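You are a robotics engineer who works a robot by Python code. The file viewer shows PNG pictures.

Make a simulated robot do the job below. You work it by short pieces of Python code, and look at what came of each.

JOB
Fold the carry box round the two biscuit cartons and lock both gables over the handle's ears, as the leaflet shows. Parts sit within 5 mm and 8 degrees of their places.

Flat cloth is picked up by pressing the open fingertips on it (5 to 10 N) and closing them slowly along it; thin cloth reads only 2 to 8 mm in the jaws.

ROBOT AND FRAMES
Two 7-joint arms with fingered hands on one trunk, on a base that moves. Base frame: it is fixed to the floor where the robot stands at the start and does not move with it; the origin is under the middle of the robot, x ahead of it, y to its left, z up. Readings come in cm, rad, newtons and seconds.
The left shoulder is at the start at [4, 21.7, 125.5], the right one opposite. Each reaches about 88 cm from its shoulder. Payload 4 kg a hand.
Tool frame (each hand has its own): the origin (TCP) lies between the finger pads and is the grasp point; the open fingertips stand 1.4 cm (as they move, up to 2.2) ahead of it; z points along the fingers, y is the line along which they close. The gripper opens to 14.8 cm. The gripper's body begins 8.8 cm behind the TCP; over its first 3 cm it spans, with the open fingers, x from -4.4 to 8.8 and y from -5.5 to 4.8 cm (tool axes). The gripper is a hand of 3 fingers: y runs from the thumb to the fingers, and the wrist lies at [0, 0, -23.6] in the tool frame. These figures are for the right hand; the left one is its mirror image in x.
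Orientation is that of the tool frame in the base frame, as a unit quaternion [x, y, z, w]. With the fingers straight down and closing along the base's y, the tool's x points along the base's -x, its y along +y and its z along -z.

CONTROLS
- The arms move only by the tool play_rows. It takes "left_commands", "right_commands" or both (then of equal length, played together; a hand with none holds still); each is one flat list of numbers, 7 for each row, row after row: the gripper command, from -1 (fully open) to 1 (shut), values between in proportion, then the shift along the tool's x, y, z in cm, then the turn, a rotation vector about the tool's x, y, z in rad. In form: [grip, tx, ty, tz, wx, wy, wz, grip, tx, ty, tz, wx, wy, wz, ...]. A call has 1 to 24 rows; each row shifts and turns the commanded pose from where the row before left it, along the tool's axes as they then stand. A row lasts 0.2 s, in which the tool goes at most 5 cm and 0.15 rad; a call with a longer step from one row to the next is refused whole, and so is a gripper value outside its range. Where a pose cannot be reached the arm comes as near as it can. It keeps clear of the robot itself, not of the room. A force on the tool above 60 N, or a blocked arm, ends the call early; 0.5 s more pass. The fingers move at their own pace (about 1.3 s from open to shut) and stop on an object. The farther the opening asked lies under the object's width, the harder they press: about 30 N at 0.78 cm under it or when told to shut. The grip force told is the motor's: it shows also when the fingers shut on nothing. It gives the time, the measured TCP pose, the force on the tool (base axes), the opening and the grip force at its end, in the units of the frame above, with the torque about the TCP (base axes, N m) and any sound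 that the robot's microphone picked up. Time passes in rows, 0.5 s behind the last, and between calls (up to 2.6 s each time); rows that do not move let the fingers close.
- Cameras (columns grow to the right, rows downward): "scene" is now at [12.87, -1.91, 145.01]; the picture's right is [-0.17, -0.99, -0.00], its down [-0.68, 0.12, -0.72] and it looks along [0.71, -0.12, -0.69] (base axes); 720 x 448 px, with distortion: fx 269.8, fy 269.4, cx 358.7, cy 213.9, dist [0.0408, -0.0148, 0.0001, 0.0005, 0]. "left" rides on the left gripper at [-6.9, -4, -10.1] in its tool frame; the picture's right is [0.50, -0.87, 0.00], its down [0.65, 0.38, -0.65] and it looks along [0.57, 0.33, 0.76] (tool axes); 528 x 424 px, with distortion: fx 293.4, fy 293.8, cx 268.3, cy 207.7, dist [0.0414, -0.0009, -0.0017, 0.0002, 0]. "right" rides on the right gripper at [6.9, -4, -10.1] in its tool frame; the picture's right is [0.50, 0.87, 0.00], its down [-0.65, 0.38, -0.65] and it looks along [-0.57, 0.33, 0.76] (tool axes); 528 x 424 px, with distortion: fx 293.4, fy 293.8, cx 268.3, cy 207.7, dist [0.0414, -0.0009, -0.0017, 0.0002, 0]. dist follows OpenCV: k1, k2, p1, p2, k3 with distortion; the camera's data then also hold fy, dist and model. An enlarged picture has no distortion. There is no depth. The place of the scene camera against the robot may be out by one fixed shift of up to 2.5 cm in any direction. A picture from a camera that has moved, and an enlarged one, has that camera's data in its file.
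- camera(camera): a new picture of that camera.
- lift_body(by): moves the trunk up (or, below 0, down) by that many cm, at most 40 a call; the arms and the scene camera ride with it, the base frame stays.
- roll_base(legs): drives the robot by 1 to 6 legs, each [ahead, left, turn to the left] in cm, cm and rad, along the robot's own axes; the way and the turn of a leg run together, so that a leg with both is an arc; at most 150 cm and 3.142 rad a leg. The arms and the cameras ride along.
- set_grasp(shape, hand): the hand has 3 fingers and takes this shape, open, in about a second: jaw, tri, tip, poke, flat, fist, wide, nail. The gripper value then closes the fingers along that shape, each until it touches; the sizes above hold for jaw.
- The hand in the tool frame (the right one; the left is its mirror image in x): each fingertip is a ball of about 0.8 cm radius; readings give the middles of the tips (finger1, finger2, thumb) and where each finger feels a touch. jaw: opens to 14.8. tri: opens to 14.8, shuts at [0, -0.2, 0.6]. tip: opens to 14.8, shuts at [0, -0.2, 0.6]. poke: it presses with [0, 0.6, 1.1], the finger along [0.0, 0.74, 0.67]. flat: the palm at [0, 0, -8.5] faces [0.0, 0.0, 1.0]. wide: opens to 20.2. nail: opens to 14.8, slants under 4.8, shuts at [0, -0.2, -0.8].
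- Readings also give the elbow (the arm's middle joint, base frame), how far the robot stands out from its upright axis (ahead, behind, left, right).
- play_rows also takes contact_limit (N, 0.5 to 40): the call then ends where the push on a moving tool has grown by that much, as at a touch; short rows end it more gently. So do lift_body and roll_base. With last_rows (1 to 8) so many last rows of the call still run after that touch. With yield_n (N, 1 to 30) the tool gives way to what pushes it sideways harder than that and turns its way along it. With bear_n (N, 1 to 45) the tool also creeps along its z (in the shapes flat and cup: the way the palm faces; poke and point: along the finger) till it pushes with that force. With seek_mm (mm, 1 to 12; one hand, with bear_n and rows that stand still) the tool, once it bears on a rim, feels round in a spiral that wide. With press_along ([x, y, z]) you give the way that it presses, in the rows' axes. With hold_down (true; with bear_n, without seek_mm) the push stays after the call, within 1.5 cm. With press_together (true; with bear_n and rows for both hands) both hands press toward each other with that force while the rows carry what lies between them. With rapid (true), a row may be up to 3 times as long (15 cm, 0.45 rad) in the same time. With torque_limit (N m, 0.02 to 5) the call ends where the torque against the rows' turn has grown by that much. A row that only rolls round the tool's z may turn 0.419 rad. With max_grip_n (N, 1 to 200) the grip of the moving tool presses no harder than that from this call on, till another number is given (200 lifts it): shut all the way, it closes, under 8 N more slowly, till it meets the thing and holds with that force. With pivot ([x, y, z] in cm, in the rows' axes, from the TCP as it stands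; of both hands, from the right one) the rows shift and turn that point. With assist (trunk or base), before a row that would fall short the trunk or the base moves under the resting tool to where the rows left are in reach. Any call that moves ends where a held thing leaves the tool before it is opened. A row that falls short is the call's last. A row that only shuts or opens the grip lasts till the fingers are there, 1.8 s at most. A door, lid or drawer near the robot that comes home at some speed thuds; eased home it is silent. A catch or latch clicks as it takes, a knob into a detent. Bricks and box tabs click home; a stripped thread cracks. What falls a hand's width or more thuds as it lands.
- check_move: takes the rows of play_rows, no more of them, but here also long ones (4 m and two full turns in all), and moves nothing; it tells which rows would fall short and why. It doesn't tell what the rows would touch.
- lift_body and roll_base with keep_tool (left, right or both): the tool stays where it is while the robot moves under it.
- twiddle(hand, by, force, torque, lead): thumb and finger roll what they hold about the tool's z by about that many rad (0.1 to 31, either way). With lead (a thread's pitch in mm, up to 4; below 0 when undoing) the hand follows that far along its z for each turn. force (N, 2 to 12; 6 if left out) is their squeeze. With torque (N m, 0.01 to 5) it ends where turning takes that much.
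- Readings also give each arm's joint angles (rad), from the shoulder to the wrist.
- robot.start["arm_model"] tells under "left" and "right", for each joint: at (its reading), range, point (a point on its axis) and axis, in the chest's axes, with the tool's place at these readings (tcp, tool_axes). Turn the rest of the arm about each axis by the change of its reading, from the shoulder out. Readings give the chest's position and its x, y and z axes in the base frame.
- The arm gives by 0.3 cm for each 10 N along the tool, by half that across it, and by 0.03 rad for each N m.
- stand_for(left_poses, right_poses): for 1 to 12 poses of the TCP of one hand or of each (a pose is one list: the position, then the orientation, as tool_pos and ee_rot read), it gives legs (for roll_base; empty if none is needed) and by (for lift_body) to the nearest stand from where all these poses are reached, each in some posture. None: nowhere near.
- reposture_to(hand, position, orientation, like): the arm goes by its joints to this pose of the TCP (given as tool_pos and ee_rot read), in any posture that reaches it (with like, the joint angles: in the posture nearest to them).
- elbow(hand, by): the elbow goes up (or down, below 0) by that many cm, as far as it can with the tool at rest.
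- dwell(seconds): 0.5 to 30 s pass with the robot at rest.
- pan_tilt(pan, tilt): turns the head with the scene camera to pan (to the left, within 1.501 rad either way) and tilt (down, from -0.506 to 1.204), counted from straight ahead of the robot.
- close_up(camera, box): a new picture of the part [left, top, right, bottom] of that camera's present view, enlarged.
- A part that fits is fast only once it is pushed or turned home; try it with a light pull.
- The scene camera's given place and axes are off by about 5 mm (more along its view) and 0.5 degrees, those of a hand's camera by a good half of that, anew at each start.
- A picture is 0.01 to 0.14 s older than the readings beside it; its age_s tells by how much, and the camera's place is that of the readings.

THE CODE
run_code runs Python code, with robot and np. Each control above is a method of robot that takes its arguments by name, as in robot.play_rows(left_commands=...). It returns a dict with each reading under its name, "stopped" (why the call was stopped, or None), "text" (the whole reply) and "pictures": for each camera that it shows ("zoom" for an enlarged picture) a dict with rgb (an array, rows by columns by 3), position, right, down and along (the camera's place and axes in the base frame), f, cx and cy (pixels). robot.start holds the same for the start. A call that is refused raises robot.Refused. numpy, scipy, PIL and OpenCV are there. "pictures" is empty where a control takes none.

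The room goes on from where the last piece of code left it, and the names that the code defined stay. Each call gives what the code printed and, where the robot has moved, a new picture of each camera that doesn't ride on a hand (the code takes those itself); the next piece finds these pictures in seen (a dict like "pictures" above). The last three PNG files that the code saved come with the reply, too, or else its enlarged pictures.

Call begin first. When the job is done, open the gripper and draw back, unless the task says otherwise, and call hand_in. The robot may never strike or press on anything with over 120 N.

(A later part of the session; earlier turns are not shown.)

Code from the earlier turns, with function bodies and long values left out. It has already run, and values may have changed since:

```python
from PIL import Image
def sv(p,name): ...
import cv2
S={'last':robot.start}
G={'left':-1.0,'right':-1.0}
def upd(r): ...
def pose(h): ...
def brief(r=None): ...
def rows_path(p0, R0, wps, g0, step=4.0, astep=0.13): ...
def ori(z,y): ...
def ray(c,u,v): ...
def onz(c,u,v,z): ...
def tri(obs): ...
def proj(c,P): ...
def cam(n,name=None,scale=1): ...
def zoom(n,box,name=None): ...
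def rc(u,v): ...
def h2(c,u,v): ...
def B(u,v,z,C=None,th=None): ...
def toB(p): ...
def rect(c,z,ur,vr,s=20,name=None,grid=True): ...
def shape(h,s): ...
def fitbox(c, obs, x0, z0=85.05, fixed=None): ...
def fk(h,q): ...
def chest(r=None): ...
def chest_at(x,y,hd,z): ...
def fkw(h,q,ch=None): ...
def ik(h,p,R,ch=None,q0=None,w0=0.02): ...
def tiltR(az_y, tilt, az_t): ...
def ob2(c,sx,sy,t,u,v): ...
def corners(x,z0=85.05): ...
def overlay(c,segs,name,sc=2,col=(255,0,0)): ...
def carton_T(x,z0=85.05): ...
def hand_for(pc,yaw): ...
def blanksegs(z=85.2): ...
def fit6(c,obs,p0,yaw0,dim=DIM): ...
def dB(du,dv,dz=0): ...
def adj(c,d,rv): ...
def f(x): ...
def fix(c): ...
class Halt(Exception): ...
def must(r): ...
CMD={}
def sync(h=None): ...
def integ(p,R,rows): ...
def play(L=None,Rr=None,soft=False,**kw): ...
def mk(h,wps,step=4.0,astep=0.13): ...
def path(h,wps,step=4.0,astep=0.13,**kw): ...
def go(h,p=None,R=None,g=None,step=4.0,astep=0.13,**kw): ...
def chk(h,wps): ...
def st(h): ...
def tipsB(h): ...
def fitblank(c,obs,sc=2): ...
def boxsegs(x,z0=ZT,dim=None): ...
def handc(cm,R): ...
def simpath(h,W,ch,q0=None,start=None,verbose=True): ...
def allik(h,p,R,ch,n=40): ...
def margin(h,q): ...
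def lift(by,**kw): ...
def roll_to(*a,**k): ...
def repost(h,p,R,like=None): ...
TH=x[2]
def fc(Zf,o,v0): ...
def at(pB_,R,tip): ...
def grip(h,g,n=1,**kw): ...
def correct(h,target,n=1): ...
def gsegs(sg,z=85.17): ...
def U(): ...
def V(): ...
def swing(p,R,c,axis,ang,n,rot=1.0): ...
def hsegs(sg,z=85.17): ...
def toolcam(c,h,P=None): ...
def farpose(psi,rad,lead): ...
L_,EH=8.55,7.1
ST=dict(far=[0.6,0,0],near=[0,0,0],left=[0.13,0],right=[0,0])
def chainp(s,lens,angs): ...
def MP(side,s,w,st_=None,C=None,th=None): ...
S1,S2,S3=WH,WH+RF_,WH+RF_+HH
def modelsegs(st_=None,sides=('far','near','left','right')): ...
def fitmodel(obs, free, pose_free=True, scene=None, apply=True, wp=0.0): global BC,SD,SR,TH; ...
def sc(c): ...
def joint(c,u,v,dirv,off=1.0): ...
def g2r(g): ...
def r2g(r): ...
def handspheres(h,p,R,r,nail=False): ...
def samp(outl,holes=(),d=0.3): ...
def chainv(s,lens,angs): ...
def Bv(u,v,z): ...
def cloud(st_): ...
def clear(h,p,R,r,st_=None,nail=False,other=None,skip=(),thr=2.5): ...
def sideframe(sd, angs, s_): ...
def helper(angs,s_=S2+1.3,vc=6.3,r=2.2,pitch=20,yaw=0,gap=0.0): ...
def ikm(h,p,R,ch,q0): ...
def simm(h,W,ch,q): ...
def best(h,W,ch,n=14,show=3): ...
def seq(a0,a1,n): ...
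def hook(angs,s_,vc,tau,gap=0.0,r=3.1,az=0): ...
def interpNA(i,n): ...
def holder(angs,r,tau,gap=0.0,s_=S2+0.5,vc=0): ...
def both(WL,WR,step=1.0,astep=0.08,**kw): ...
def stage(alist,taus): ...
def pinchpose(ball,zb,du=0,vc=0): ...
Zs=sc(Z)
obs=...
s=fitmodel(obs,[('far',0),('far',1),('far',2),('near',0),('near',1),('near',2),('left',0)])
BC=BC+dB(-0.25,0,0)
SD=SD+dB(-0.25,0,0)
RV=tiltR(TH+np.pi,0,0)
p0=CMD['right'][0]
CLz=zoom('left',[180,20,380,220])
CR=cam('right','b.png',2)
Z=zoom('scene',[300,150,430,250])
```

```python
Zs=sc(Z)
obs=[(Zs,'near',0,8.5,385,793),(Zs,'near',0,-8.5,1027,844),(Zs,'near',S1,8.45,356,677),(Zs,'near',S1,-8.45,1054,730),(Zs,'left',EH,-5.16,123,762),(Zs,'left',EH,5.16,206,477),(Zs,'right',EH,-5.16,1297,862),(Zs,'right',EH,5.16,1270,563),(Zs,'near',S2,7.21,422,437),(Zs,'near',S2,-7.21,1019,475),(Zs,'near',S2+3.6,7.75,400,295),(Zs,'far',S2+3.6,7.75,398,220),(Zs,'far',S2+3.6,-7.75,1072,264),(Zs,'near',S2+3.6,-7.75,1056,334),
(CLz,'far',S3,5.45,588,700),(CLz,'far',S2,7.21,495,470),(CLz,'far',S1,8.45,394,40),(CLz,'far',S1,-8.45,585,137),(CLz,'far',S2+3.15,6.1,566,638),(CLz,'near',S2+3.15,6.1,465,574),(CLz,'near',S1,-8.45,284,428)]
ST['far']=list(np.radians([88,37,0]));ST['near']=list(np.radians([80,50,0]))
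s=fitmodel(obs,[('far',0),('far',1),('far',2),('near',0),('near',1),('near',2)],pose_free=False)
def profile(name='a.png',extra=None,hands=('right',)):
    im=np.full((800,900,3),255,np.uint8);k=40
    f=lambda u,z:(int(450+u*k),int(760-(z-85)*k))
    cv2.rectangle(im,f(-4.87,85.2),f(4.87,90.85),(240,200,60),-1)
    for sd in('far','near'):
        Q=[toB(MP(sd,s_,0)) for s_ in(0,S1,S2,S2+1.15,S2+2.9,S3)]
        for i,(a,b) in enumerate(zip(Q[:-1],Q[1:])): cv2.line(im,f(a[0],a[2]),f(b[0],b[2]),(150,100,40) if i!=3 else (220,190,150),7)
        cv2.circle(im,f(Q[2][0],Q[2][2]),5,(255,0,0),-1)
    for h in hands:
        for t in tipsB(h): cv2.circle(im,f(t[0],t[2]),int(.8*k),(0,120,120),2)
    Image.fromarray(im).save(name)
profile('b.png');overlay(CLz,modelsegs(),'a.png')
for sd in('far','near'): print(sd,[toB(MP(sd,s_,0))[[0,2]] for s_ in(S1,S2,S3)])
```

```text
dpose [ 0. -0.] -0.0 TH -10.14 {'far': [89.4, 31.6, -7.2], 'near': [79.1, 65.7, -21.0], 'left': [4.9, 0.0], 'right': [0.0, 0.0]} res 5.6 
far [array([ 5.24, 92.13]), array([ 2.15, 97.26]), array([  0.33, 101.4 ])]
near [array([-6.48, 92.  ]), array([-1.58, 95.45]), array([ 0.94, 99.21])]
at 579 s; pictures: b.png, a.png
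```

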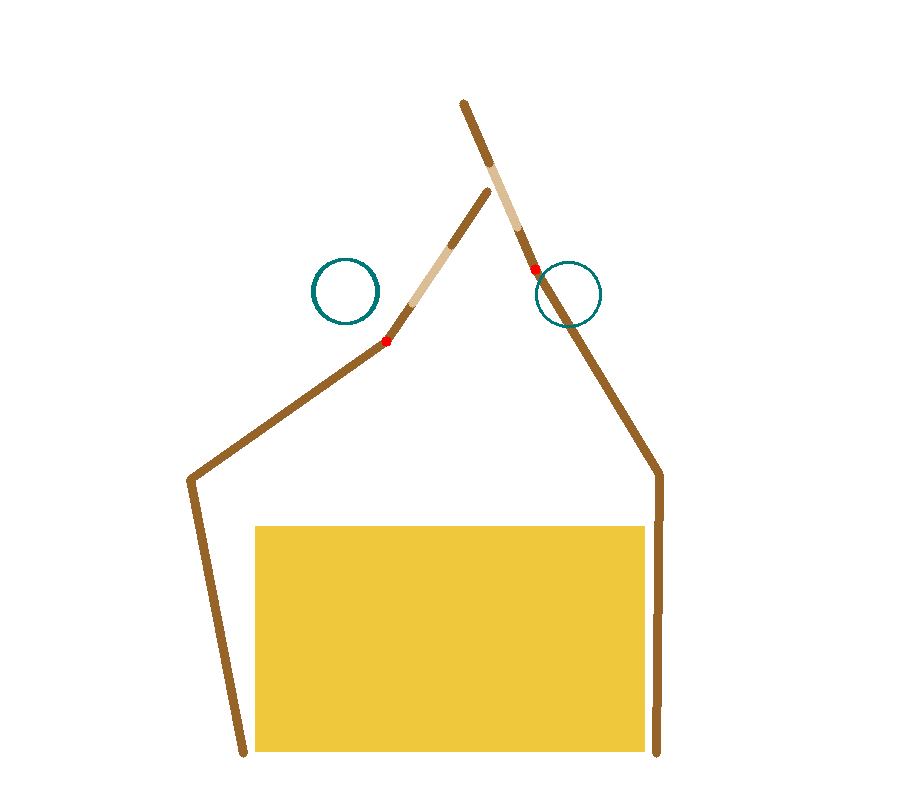

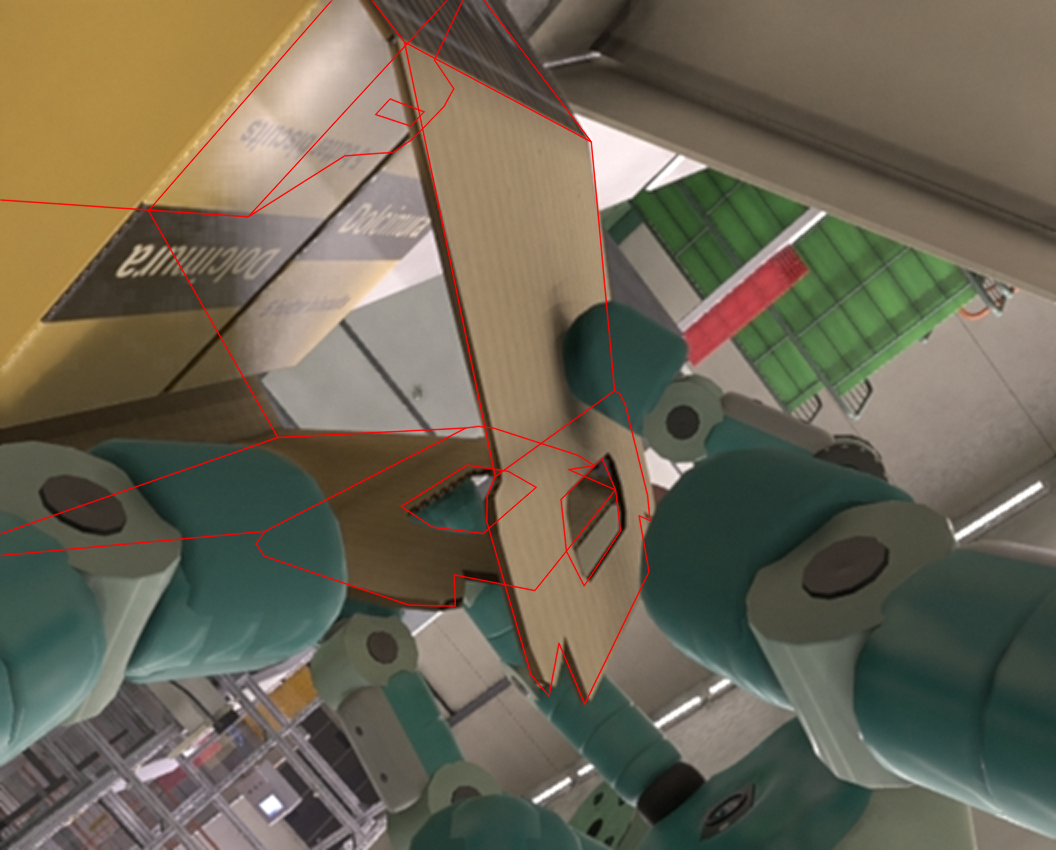

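```python
def ballsegs(c,h):
    p,R=pose(h);L=[]
    for t in S['last'][h+'_fingertips']:
        ctr=p+R.apply(t);w=ctr-c['position'];w/=np.linalg.norm(w);a=np.cross(w,[0.3,0.2,1]);a/=np.linalg.norm(a);b=np.cross(w,a)
        Q=[ctr+0.8*(a*np.cos(x)+b*np.sin(x)) for x in np.linspace(0,2*np.pi,17)];L+=list(zip(Q[:-1],Q[1:]))
    return L
overlay(CLz,ballsegs(CLz,'right')+ballsegs(CLz,'left'),'a.png')
overlay(fix(Z),ballsegs(fix(Z),'right')+ballsegs(fix(Z),'left'),'b.png')
overlay(CR,ballsegs(CR,'right')+ballsegs(CR,'left')+modelsegs(),'c.png')
```

```text
at 579 s; pictures: a.png, b.png, c.png
```

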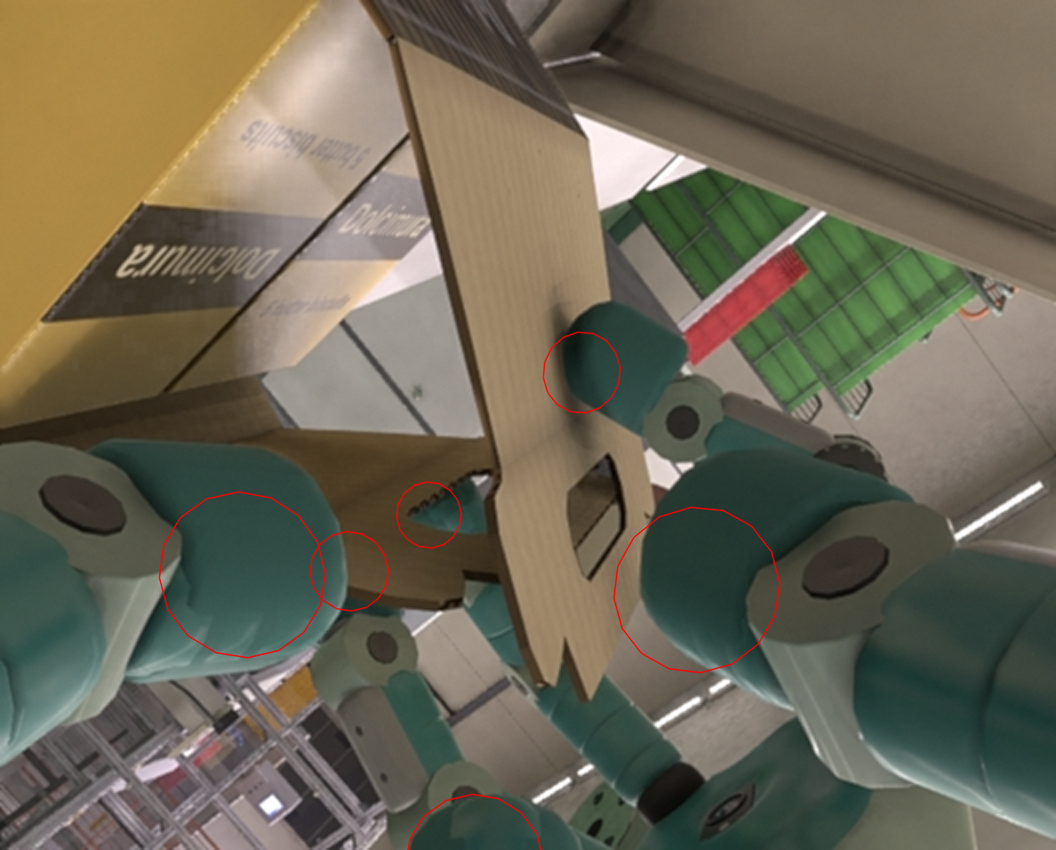

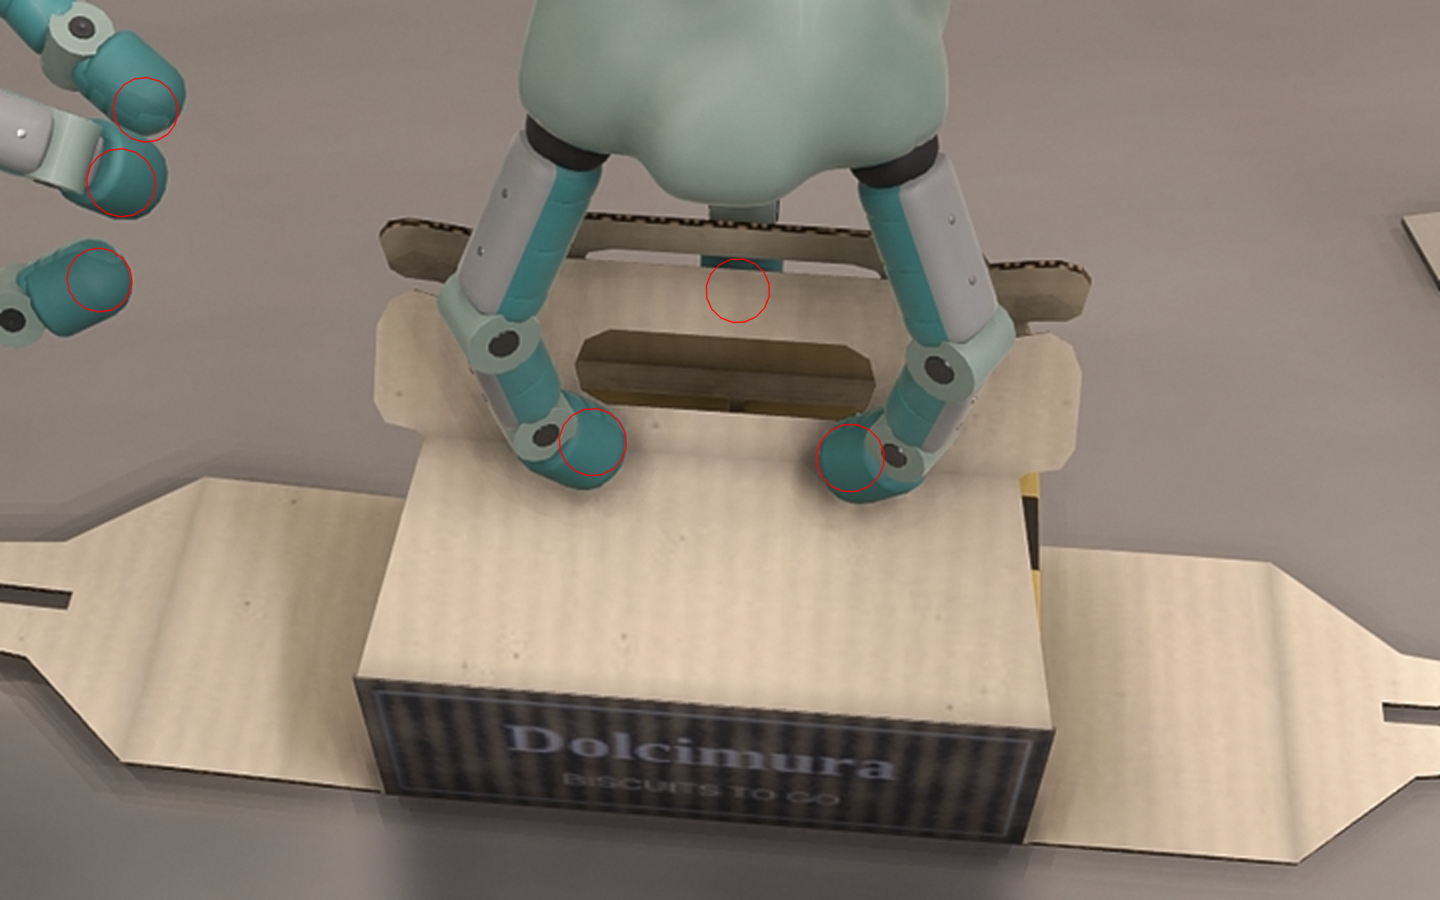

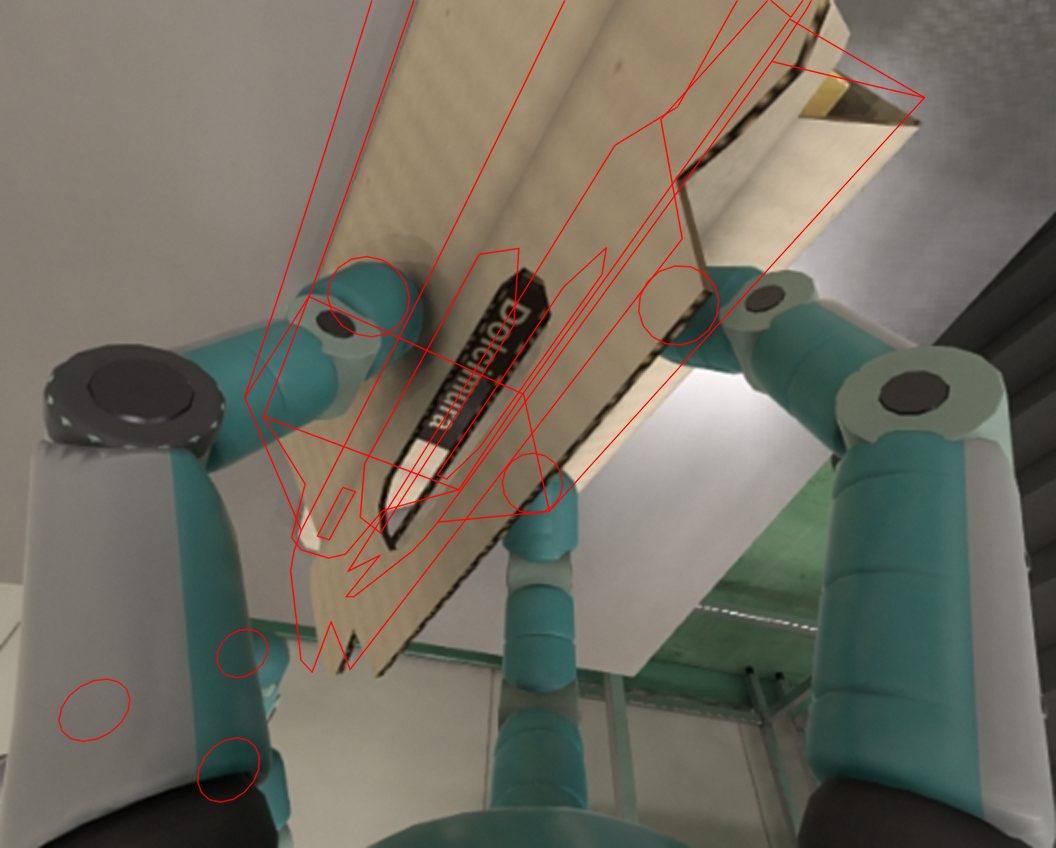

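```python
WOFF={'left':(22/1550,-18/1550),'right':(12/587,9/587)}
def wfix(c,h):
    a,b=WOFF[h];rv=-np.array(c['down'])*a+np.array(c['right'])*b
    return adj(c,np.zeros(3),rv)
CLf=wfix(CLz,'left');CRf=wfix(CR,'right')
obs2=[((CLf,)+o[1:]) if o[0] is CLz else o for o in obs]+[(CRf,'far',S3,-5.45,708,291),(CRf,'far',S3,5.45,379,676),(CRf,'far',S2+3.15,-6.1,681,179),(CRf,'near',S1,-8.45,918,124)]
s=fitmodel(obs2,[('far',0),('far',1),('far',2),('near',0),('near',1),('near',2)],wp=3)
print(np.round(s.fun[:2*len(obs2)],1))
profile('b.png');overlay(CLf,modelsegs()+ballsegs(CLf,'right')+ballsegs(CLf,'left'),'a.png');overlay(CRf,modelsegs()+ballsegs(CRf,'right'),'c.png')
for sd in('far','near'): print(sd,[toB(MP(sd,s_,0))[[0,2]] for s_ in(S1,S2,S3)])
print(tipsB('right'))
```

```text
dpose [0.04 0.19] -0.37 TH -10.51 {'far': [93.4, 26.6, -6.1], 'near': [78.3, 66.8, -26.4], 'left': [4.9, 0.0], 'right': [0.0, 0.0]} res 7.7 
[-2.2 -1.  -4.8 -1.2 -4.  -0.8 -3.4 -0.5 -3.5 -2.6 -3.  -1.  -2.9  0.6 -2.1  1.3 -0.9 -0.7 -3.8  1.1 -0.2 -2.  -2.   0.3 -5.9 -0.1 -3.3  0.1  0.1  1.7  1.3
  3.3  1.5  1.4  4.  -0.6 -1.9  2.5 -1.   0.2  2.6 -1.6  2.4 -5.4 -2.8  5.8  4.8 -7.7  7.2 -3.7]
far [array([ 4.75, 92.12]), array([ 1.75, 97.31]), array([ -0.08, 101.44])]
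near [array([-6.57, 91.99]), array([-1.66, 95.41]), array([ 0.52, 99.37])]
[[-2.6  -3.31 96.7 ]
 [-2.68  2.79 96.71]
 [ 2.94 -0.23 96.64]]
at 579 s; pictures: b.png, a.png, c.png
```

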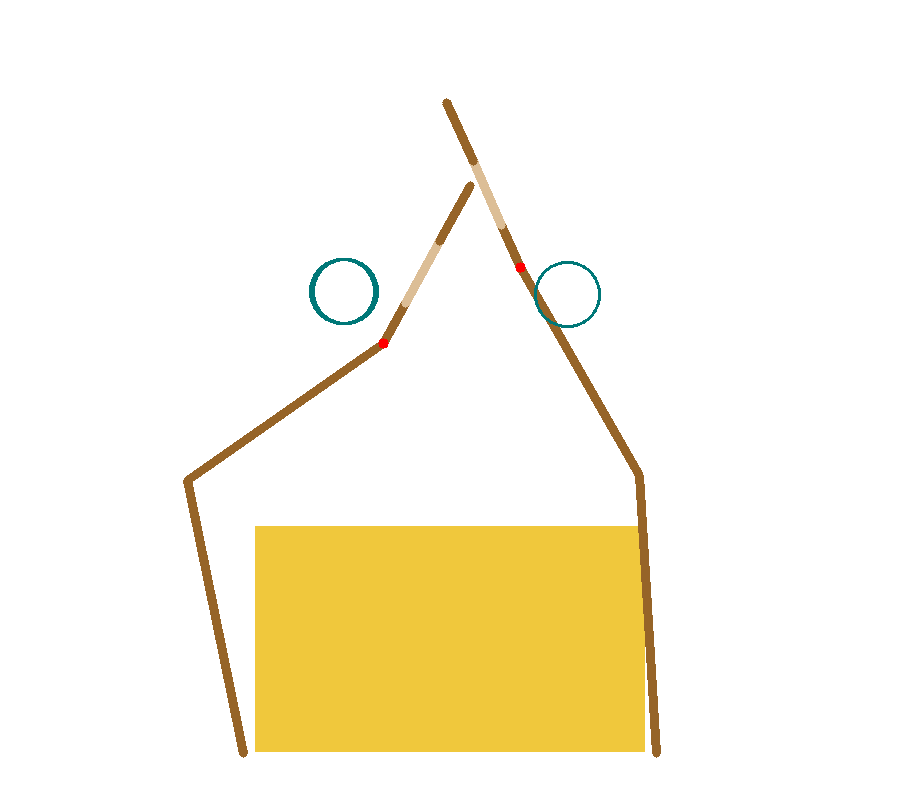

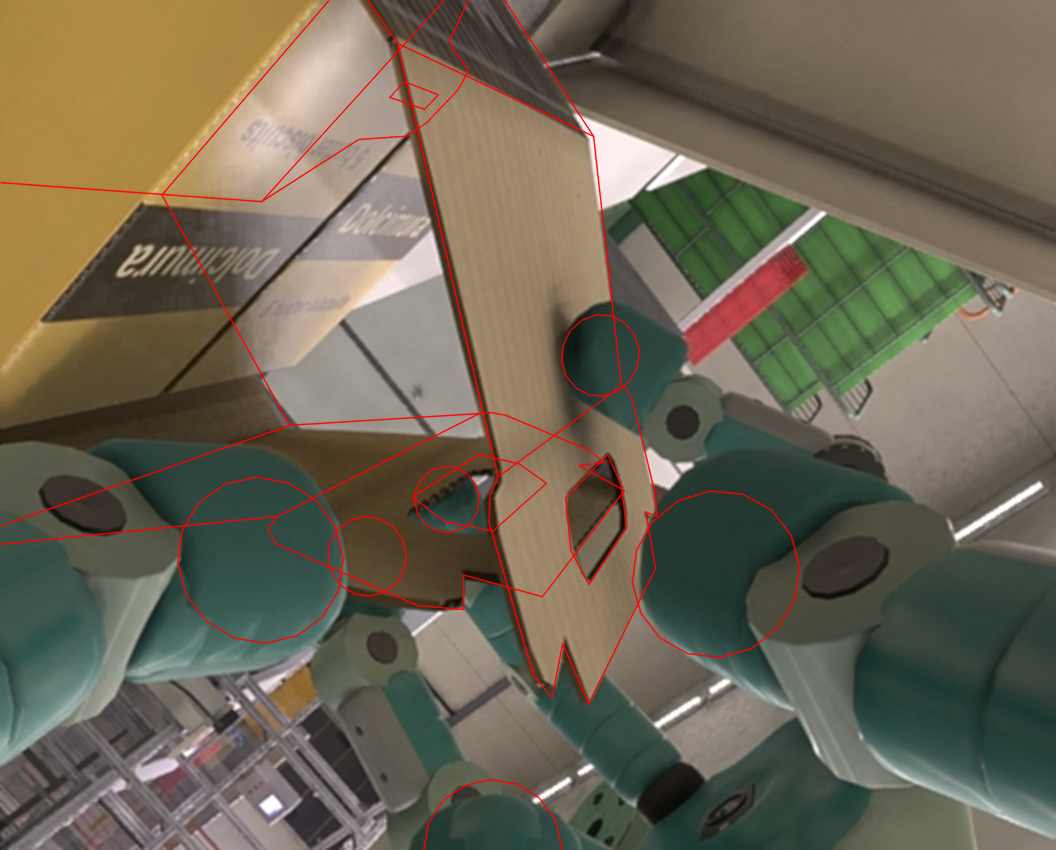

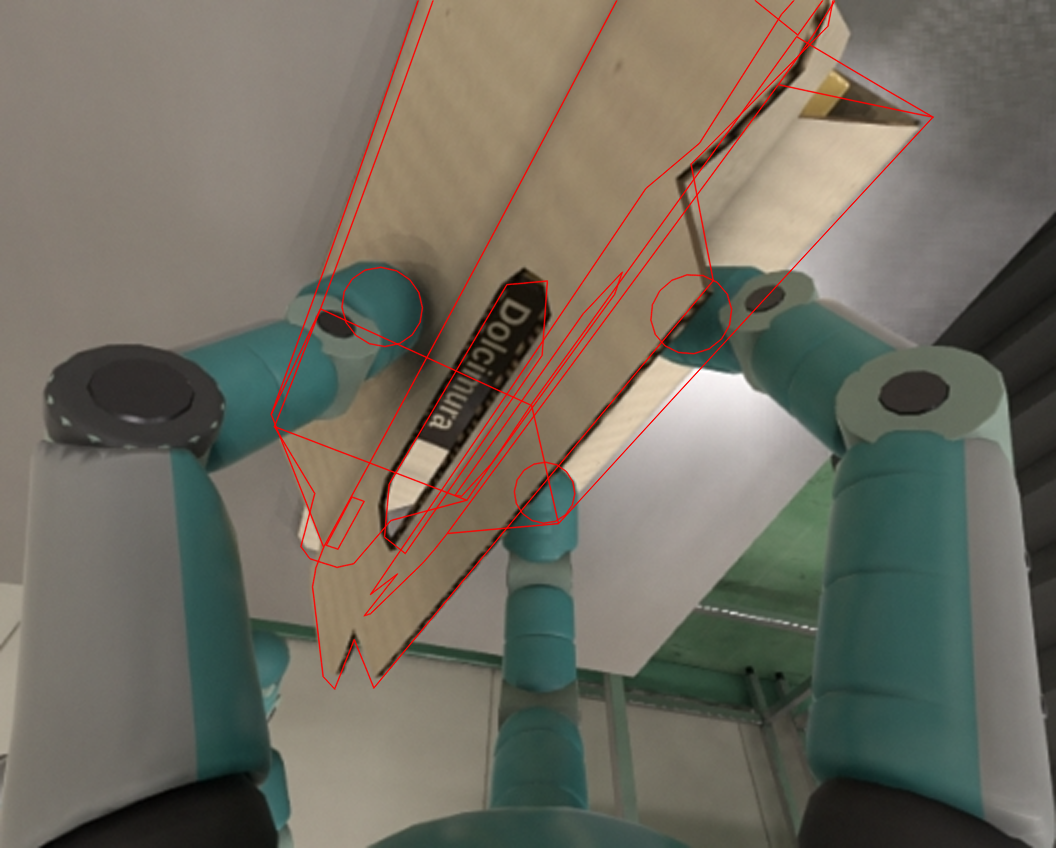

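```python
def views(a='a.png',b='b.png',c='c.png',lb=[180,20,380,220],sb=[300,150,430,250]):
    global CLz,CR,Z
    CLz=wfix(zoom('left',lb),'left');Image.fromarray(CLz['rgb']).resize((CLz['rgb'].shape[1]*2,CLz['rgb'].shape[0]*2),Image.LANCZOS).save(a)
    CR=wfix(cam('right',b,2),'right');Z=zoom('scene',sb);Image.fromarray(Z['rgb']).resize((1440,900),Image.LANCZOS).save(c)
go('right',CMD['right'][0]+dB(0.15,0.1,0.1),step=0.1)
grip('right',0.4,2,max_grip_n=7);upd(robot.dwell(seconds=.6));st('right');print(tipsB('right').ravel())
views()
```

```text
right B [-0.67 -0.29 97.08] cmd err [-0.07 -0.12  0.13] ang 0.3 F [ 1.48 -1.37  6.33] w 5.17 gf 4.8 touch [[2.55, 1.16, 1.41], [-2.75, 1.23, 1.44], [0.07, -3.15, 0.76]]
[-2.23 -2.83 96.63 -2.26  2.42 96.63  2.84 -0.28 96.51]
at 581 s; pictures: scene, a.png, b.png, c.png
```

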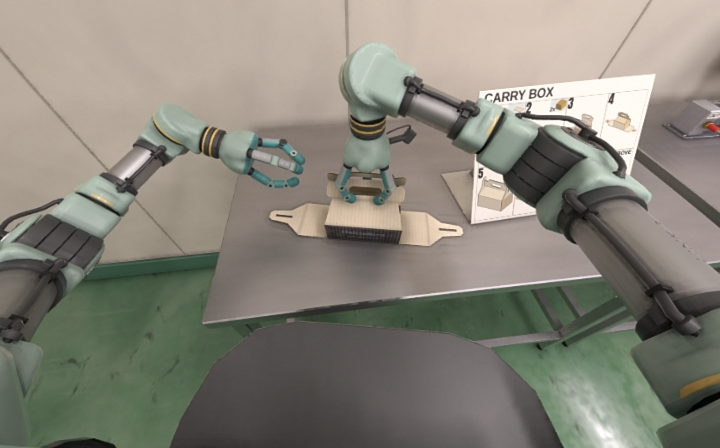

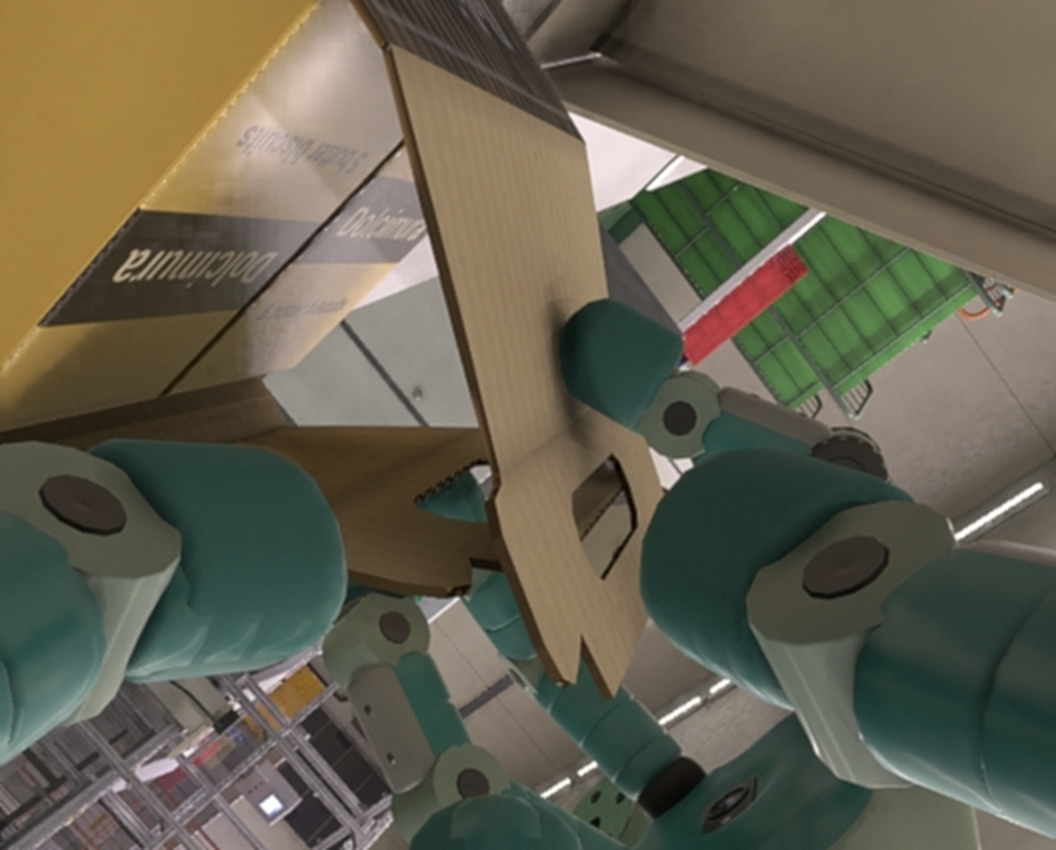

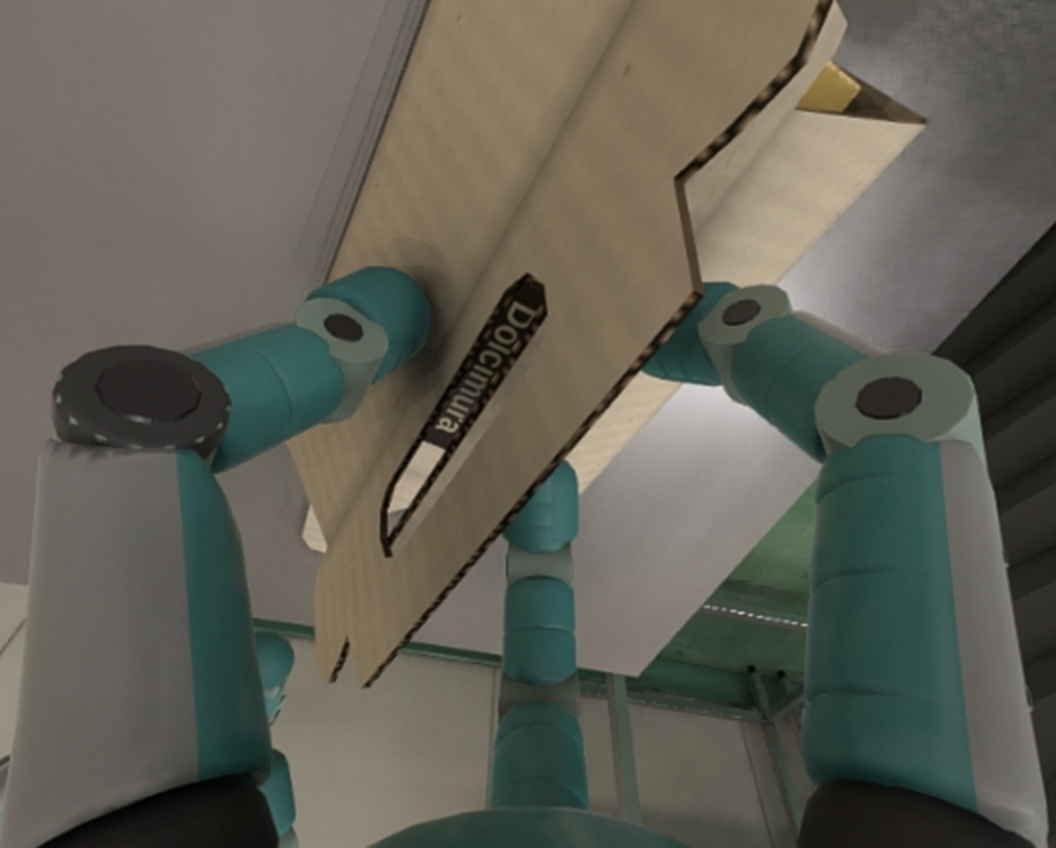

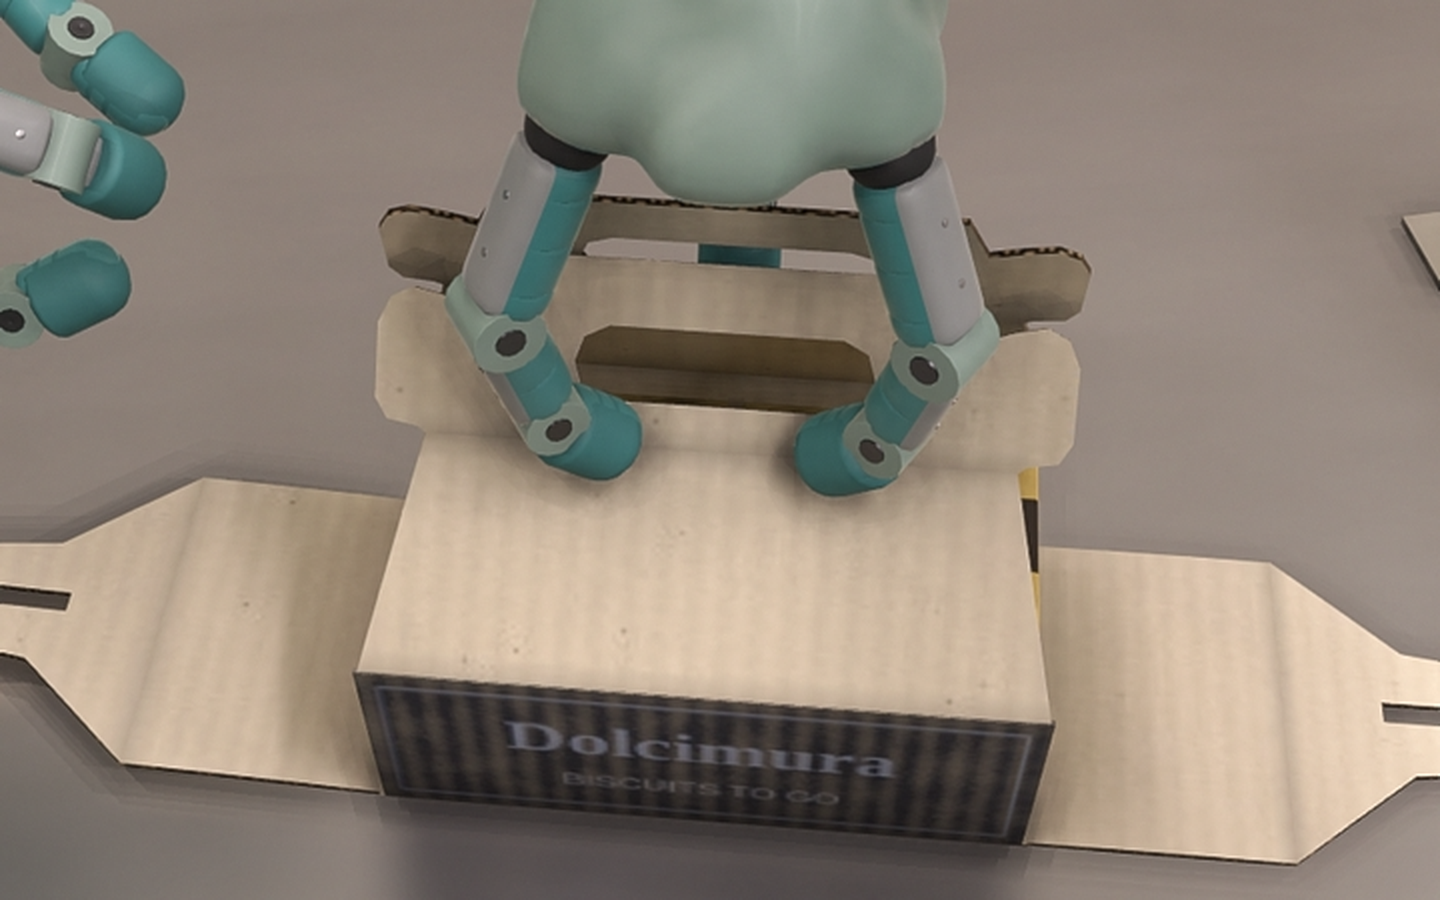

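```python
import inspect
views()
print(ST)
print(st('right'), st('left'))
```

```text
{'far': [np.float64(1.629899835296857), np.float64(0.4645637118845222), np.float64(-0.10662164979640976)], 'near': [np.float64(1.367107939732421), np.float64(1.1658471527278937), np.float64(-0.4600255621414863)], 'left': [np.float64(0.08611046919649148), 0], 'right': [0, 0]}
right B [-0.67 -0.29 97.08] cmd err [-0.07 -0.12  0.13] ang 0.3 F [ 1.48 -1.37  6.33] w 5.17 gf 4.8 touch [[2.55, 1.16, 1.41], [-2.75, 1.23, 1.44], [0.07, -3.15, 0.76]]
left B [ 2.56 15.57 99.17] cmd err [ 0.01 -0.02 -0.12] ang 0.2 F [-0.22  0.39 -0.36] w 3.48 gf 0.1 touch None
None None
at 581 s; pictures: a.png, b.png, c.png
```

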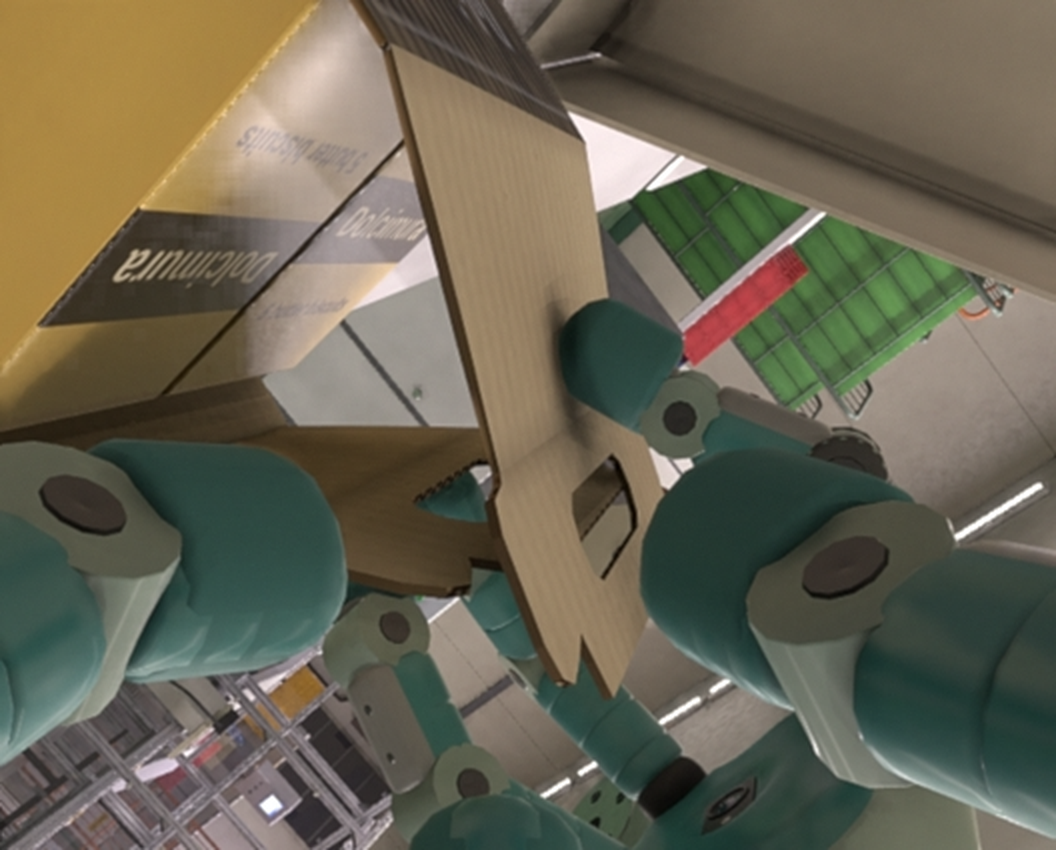

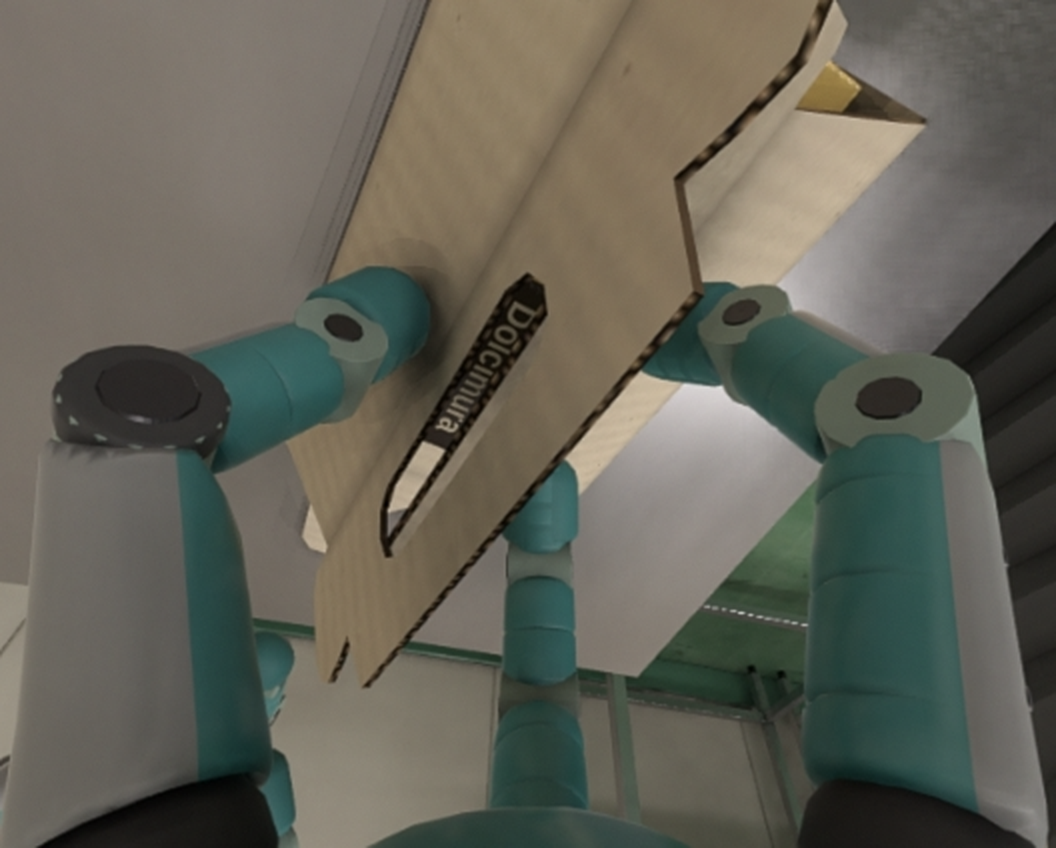

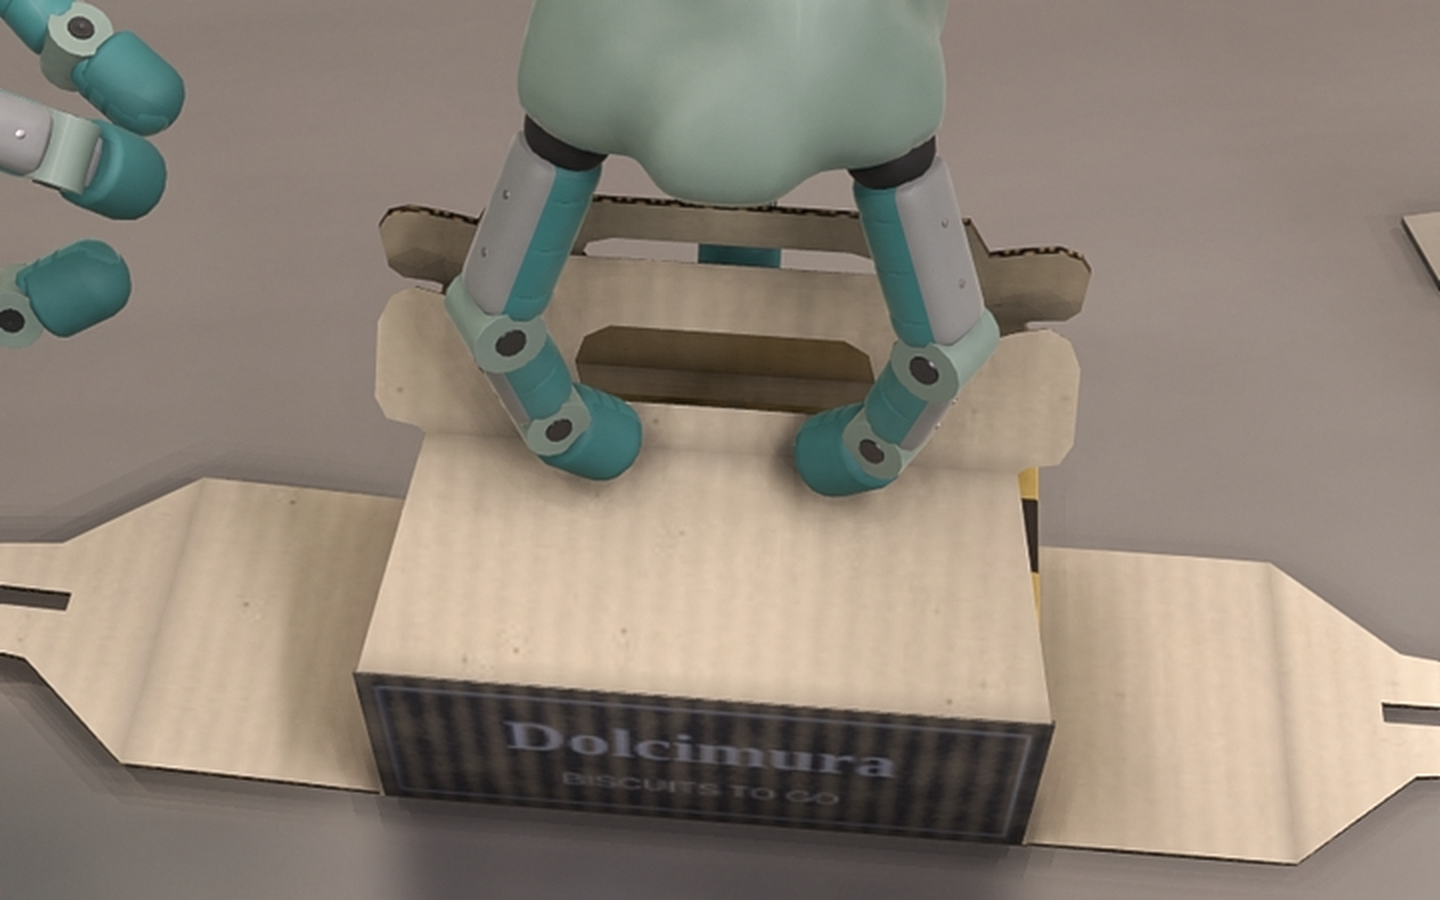

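```python
print(toB(CMD['right'][0]),G)
r=go('right',B(-0.4,-0.17,96.7),RV,g=0.7,step=0.1,max_grip_n=12)
upd(robot.dwell(seconds=0.6))
st('right');print(tipsB('right'))
views()
```

```text
[-0.61 -0.17 96.95] {'left': 0.5394736842105263, 'right': 0.4}
right B [-0.33 -0.21 97.02] cmd err [ 0.07 -0.04  0.32] ang 0.5 F [ 0.61 -2.06  9.  ] w 5.11 gf 4.9 touch [[2.57, 1.19, 1.4], [-2.74, 1.25, 1.42], [0.07, -2.87, 0.65]]
[[-1.89 -2.75 96.56]
 [-1.97  2.25 96.42]
 [ 2.96 -0.2  96.55]]
at 583 s; pictures: scene, a.png, b.png, c.png
```

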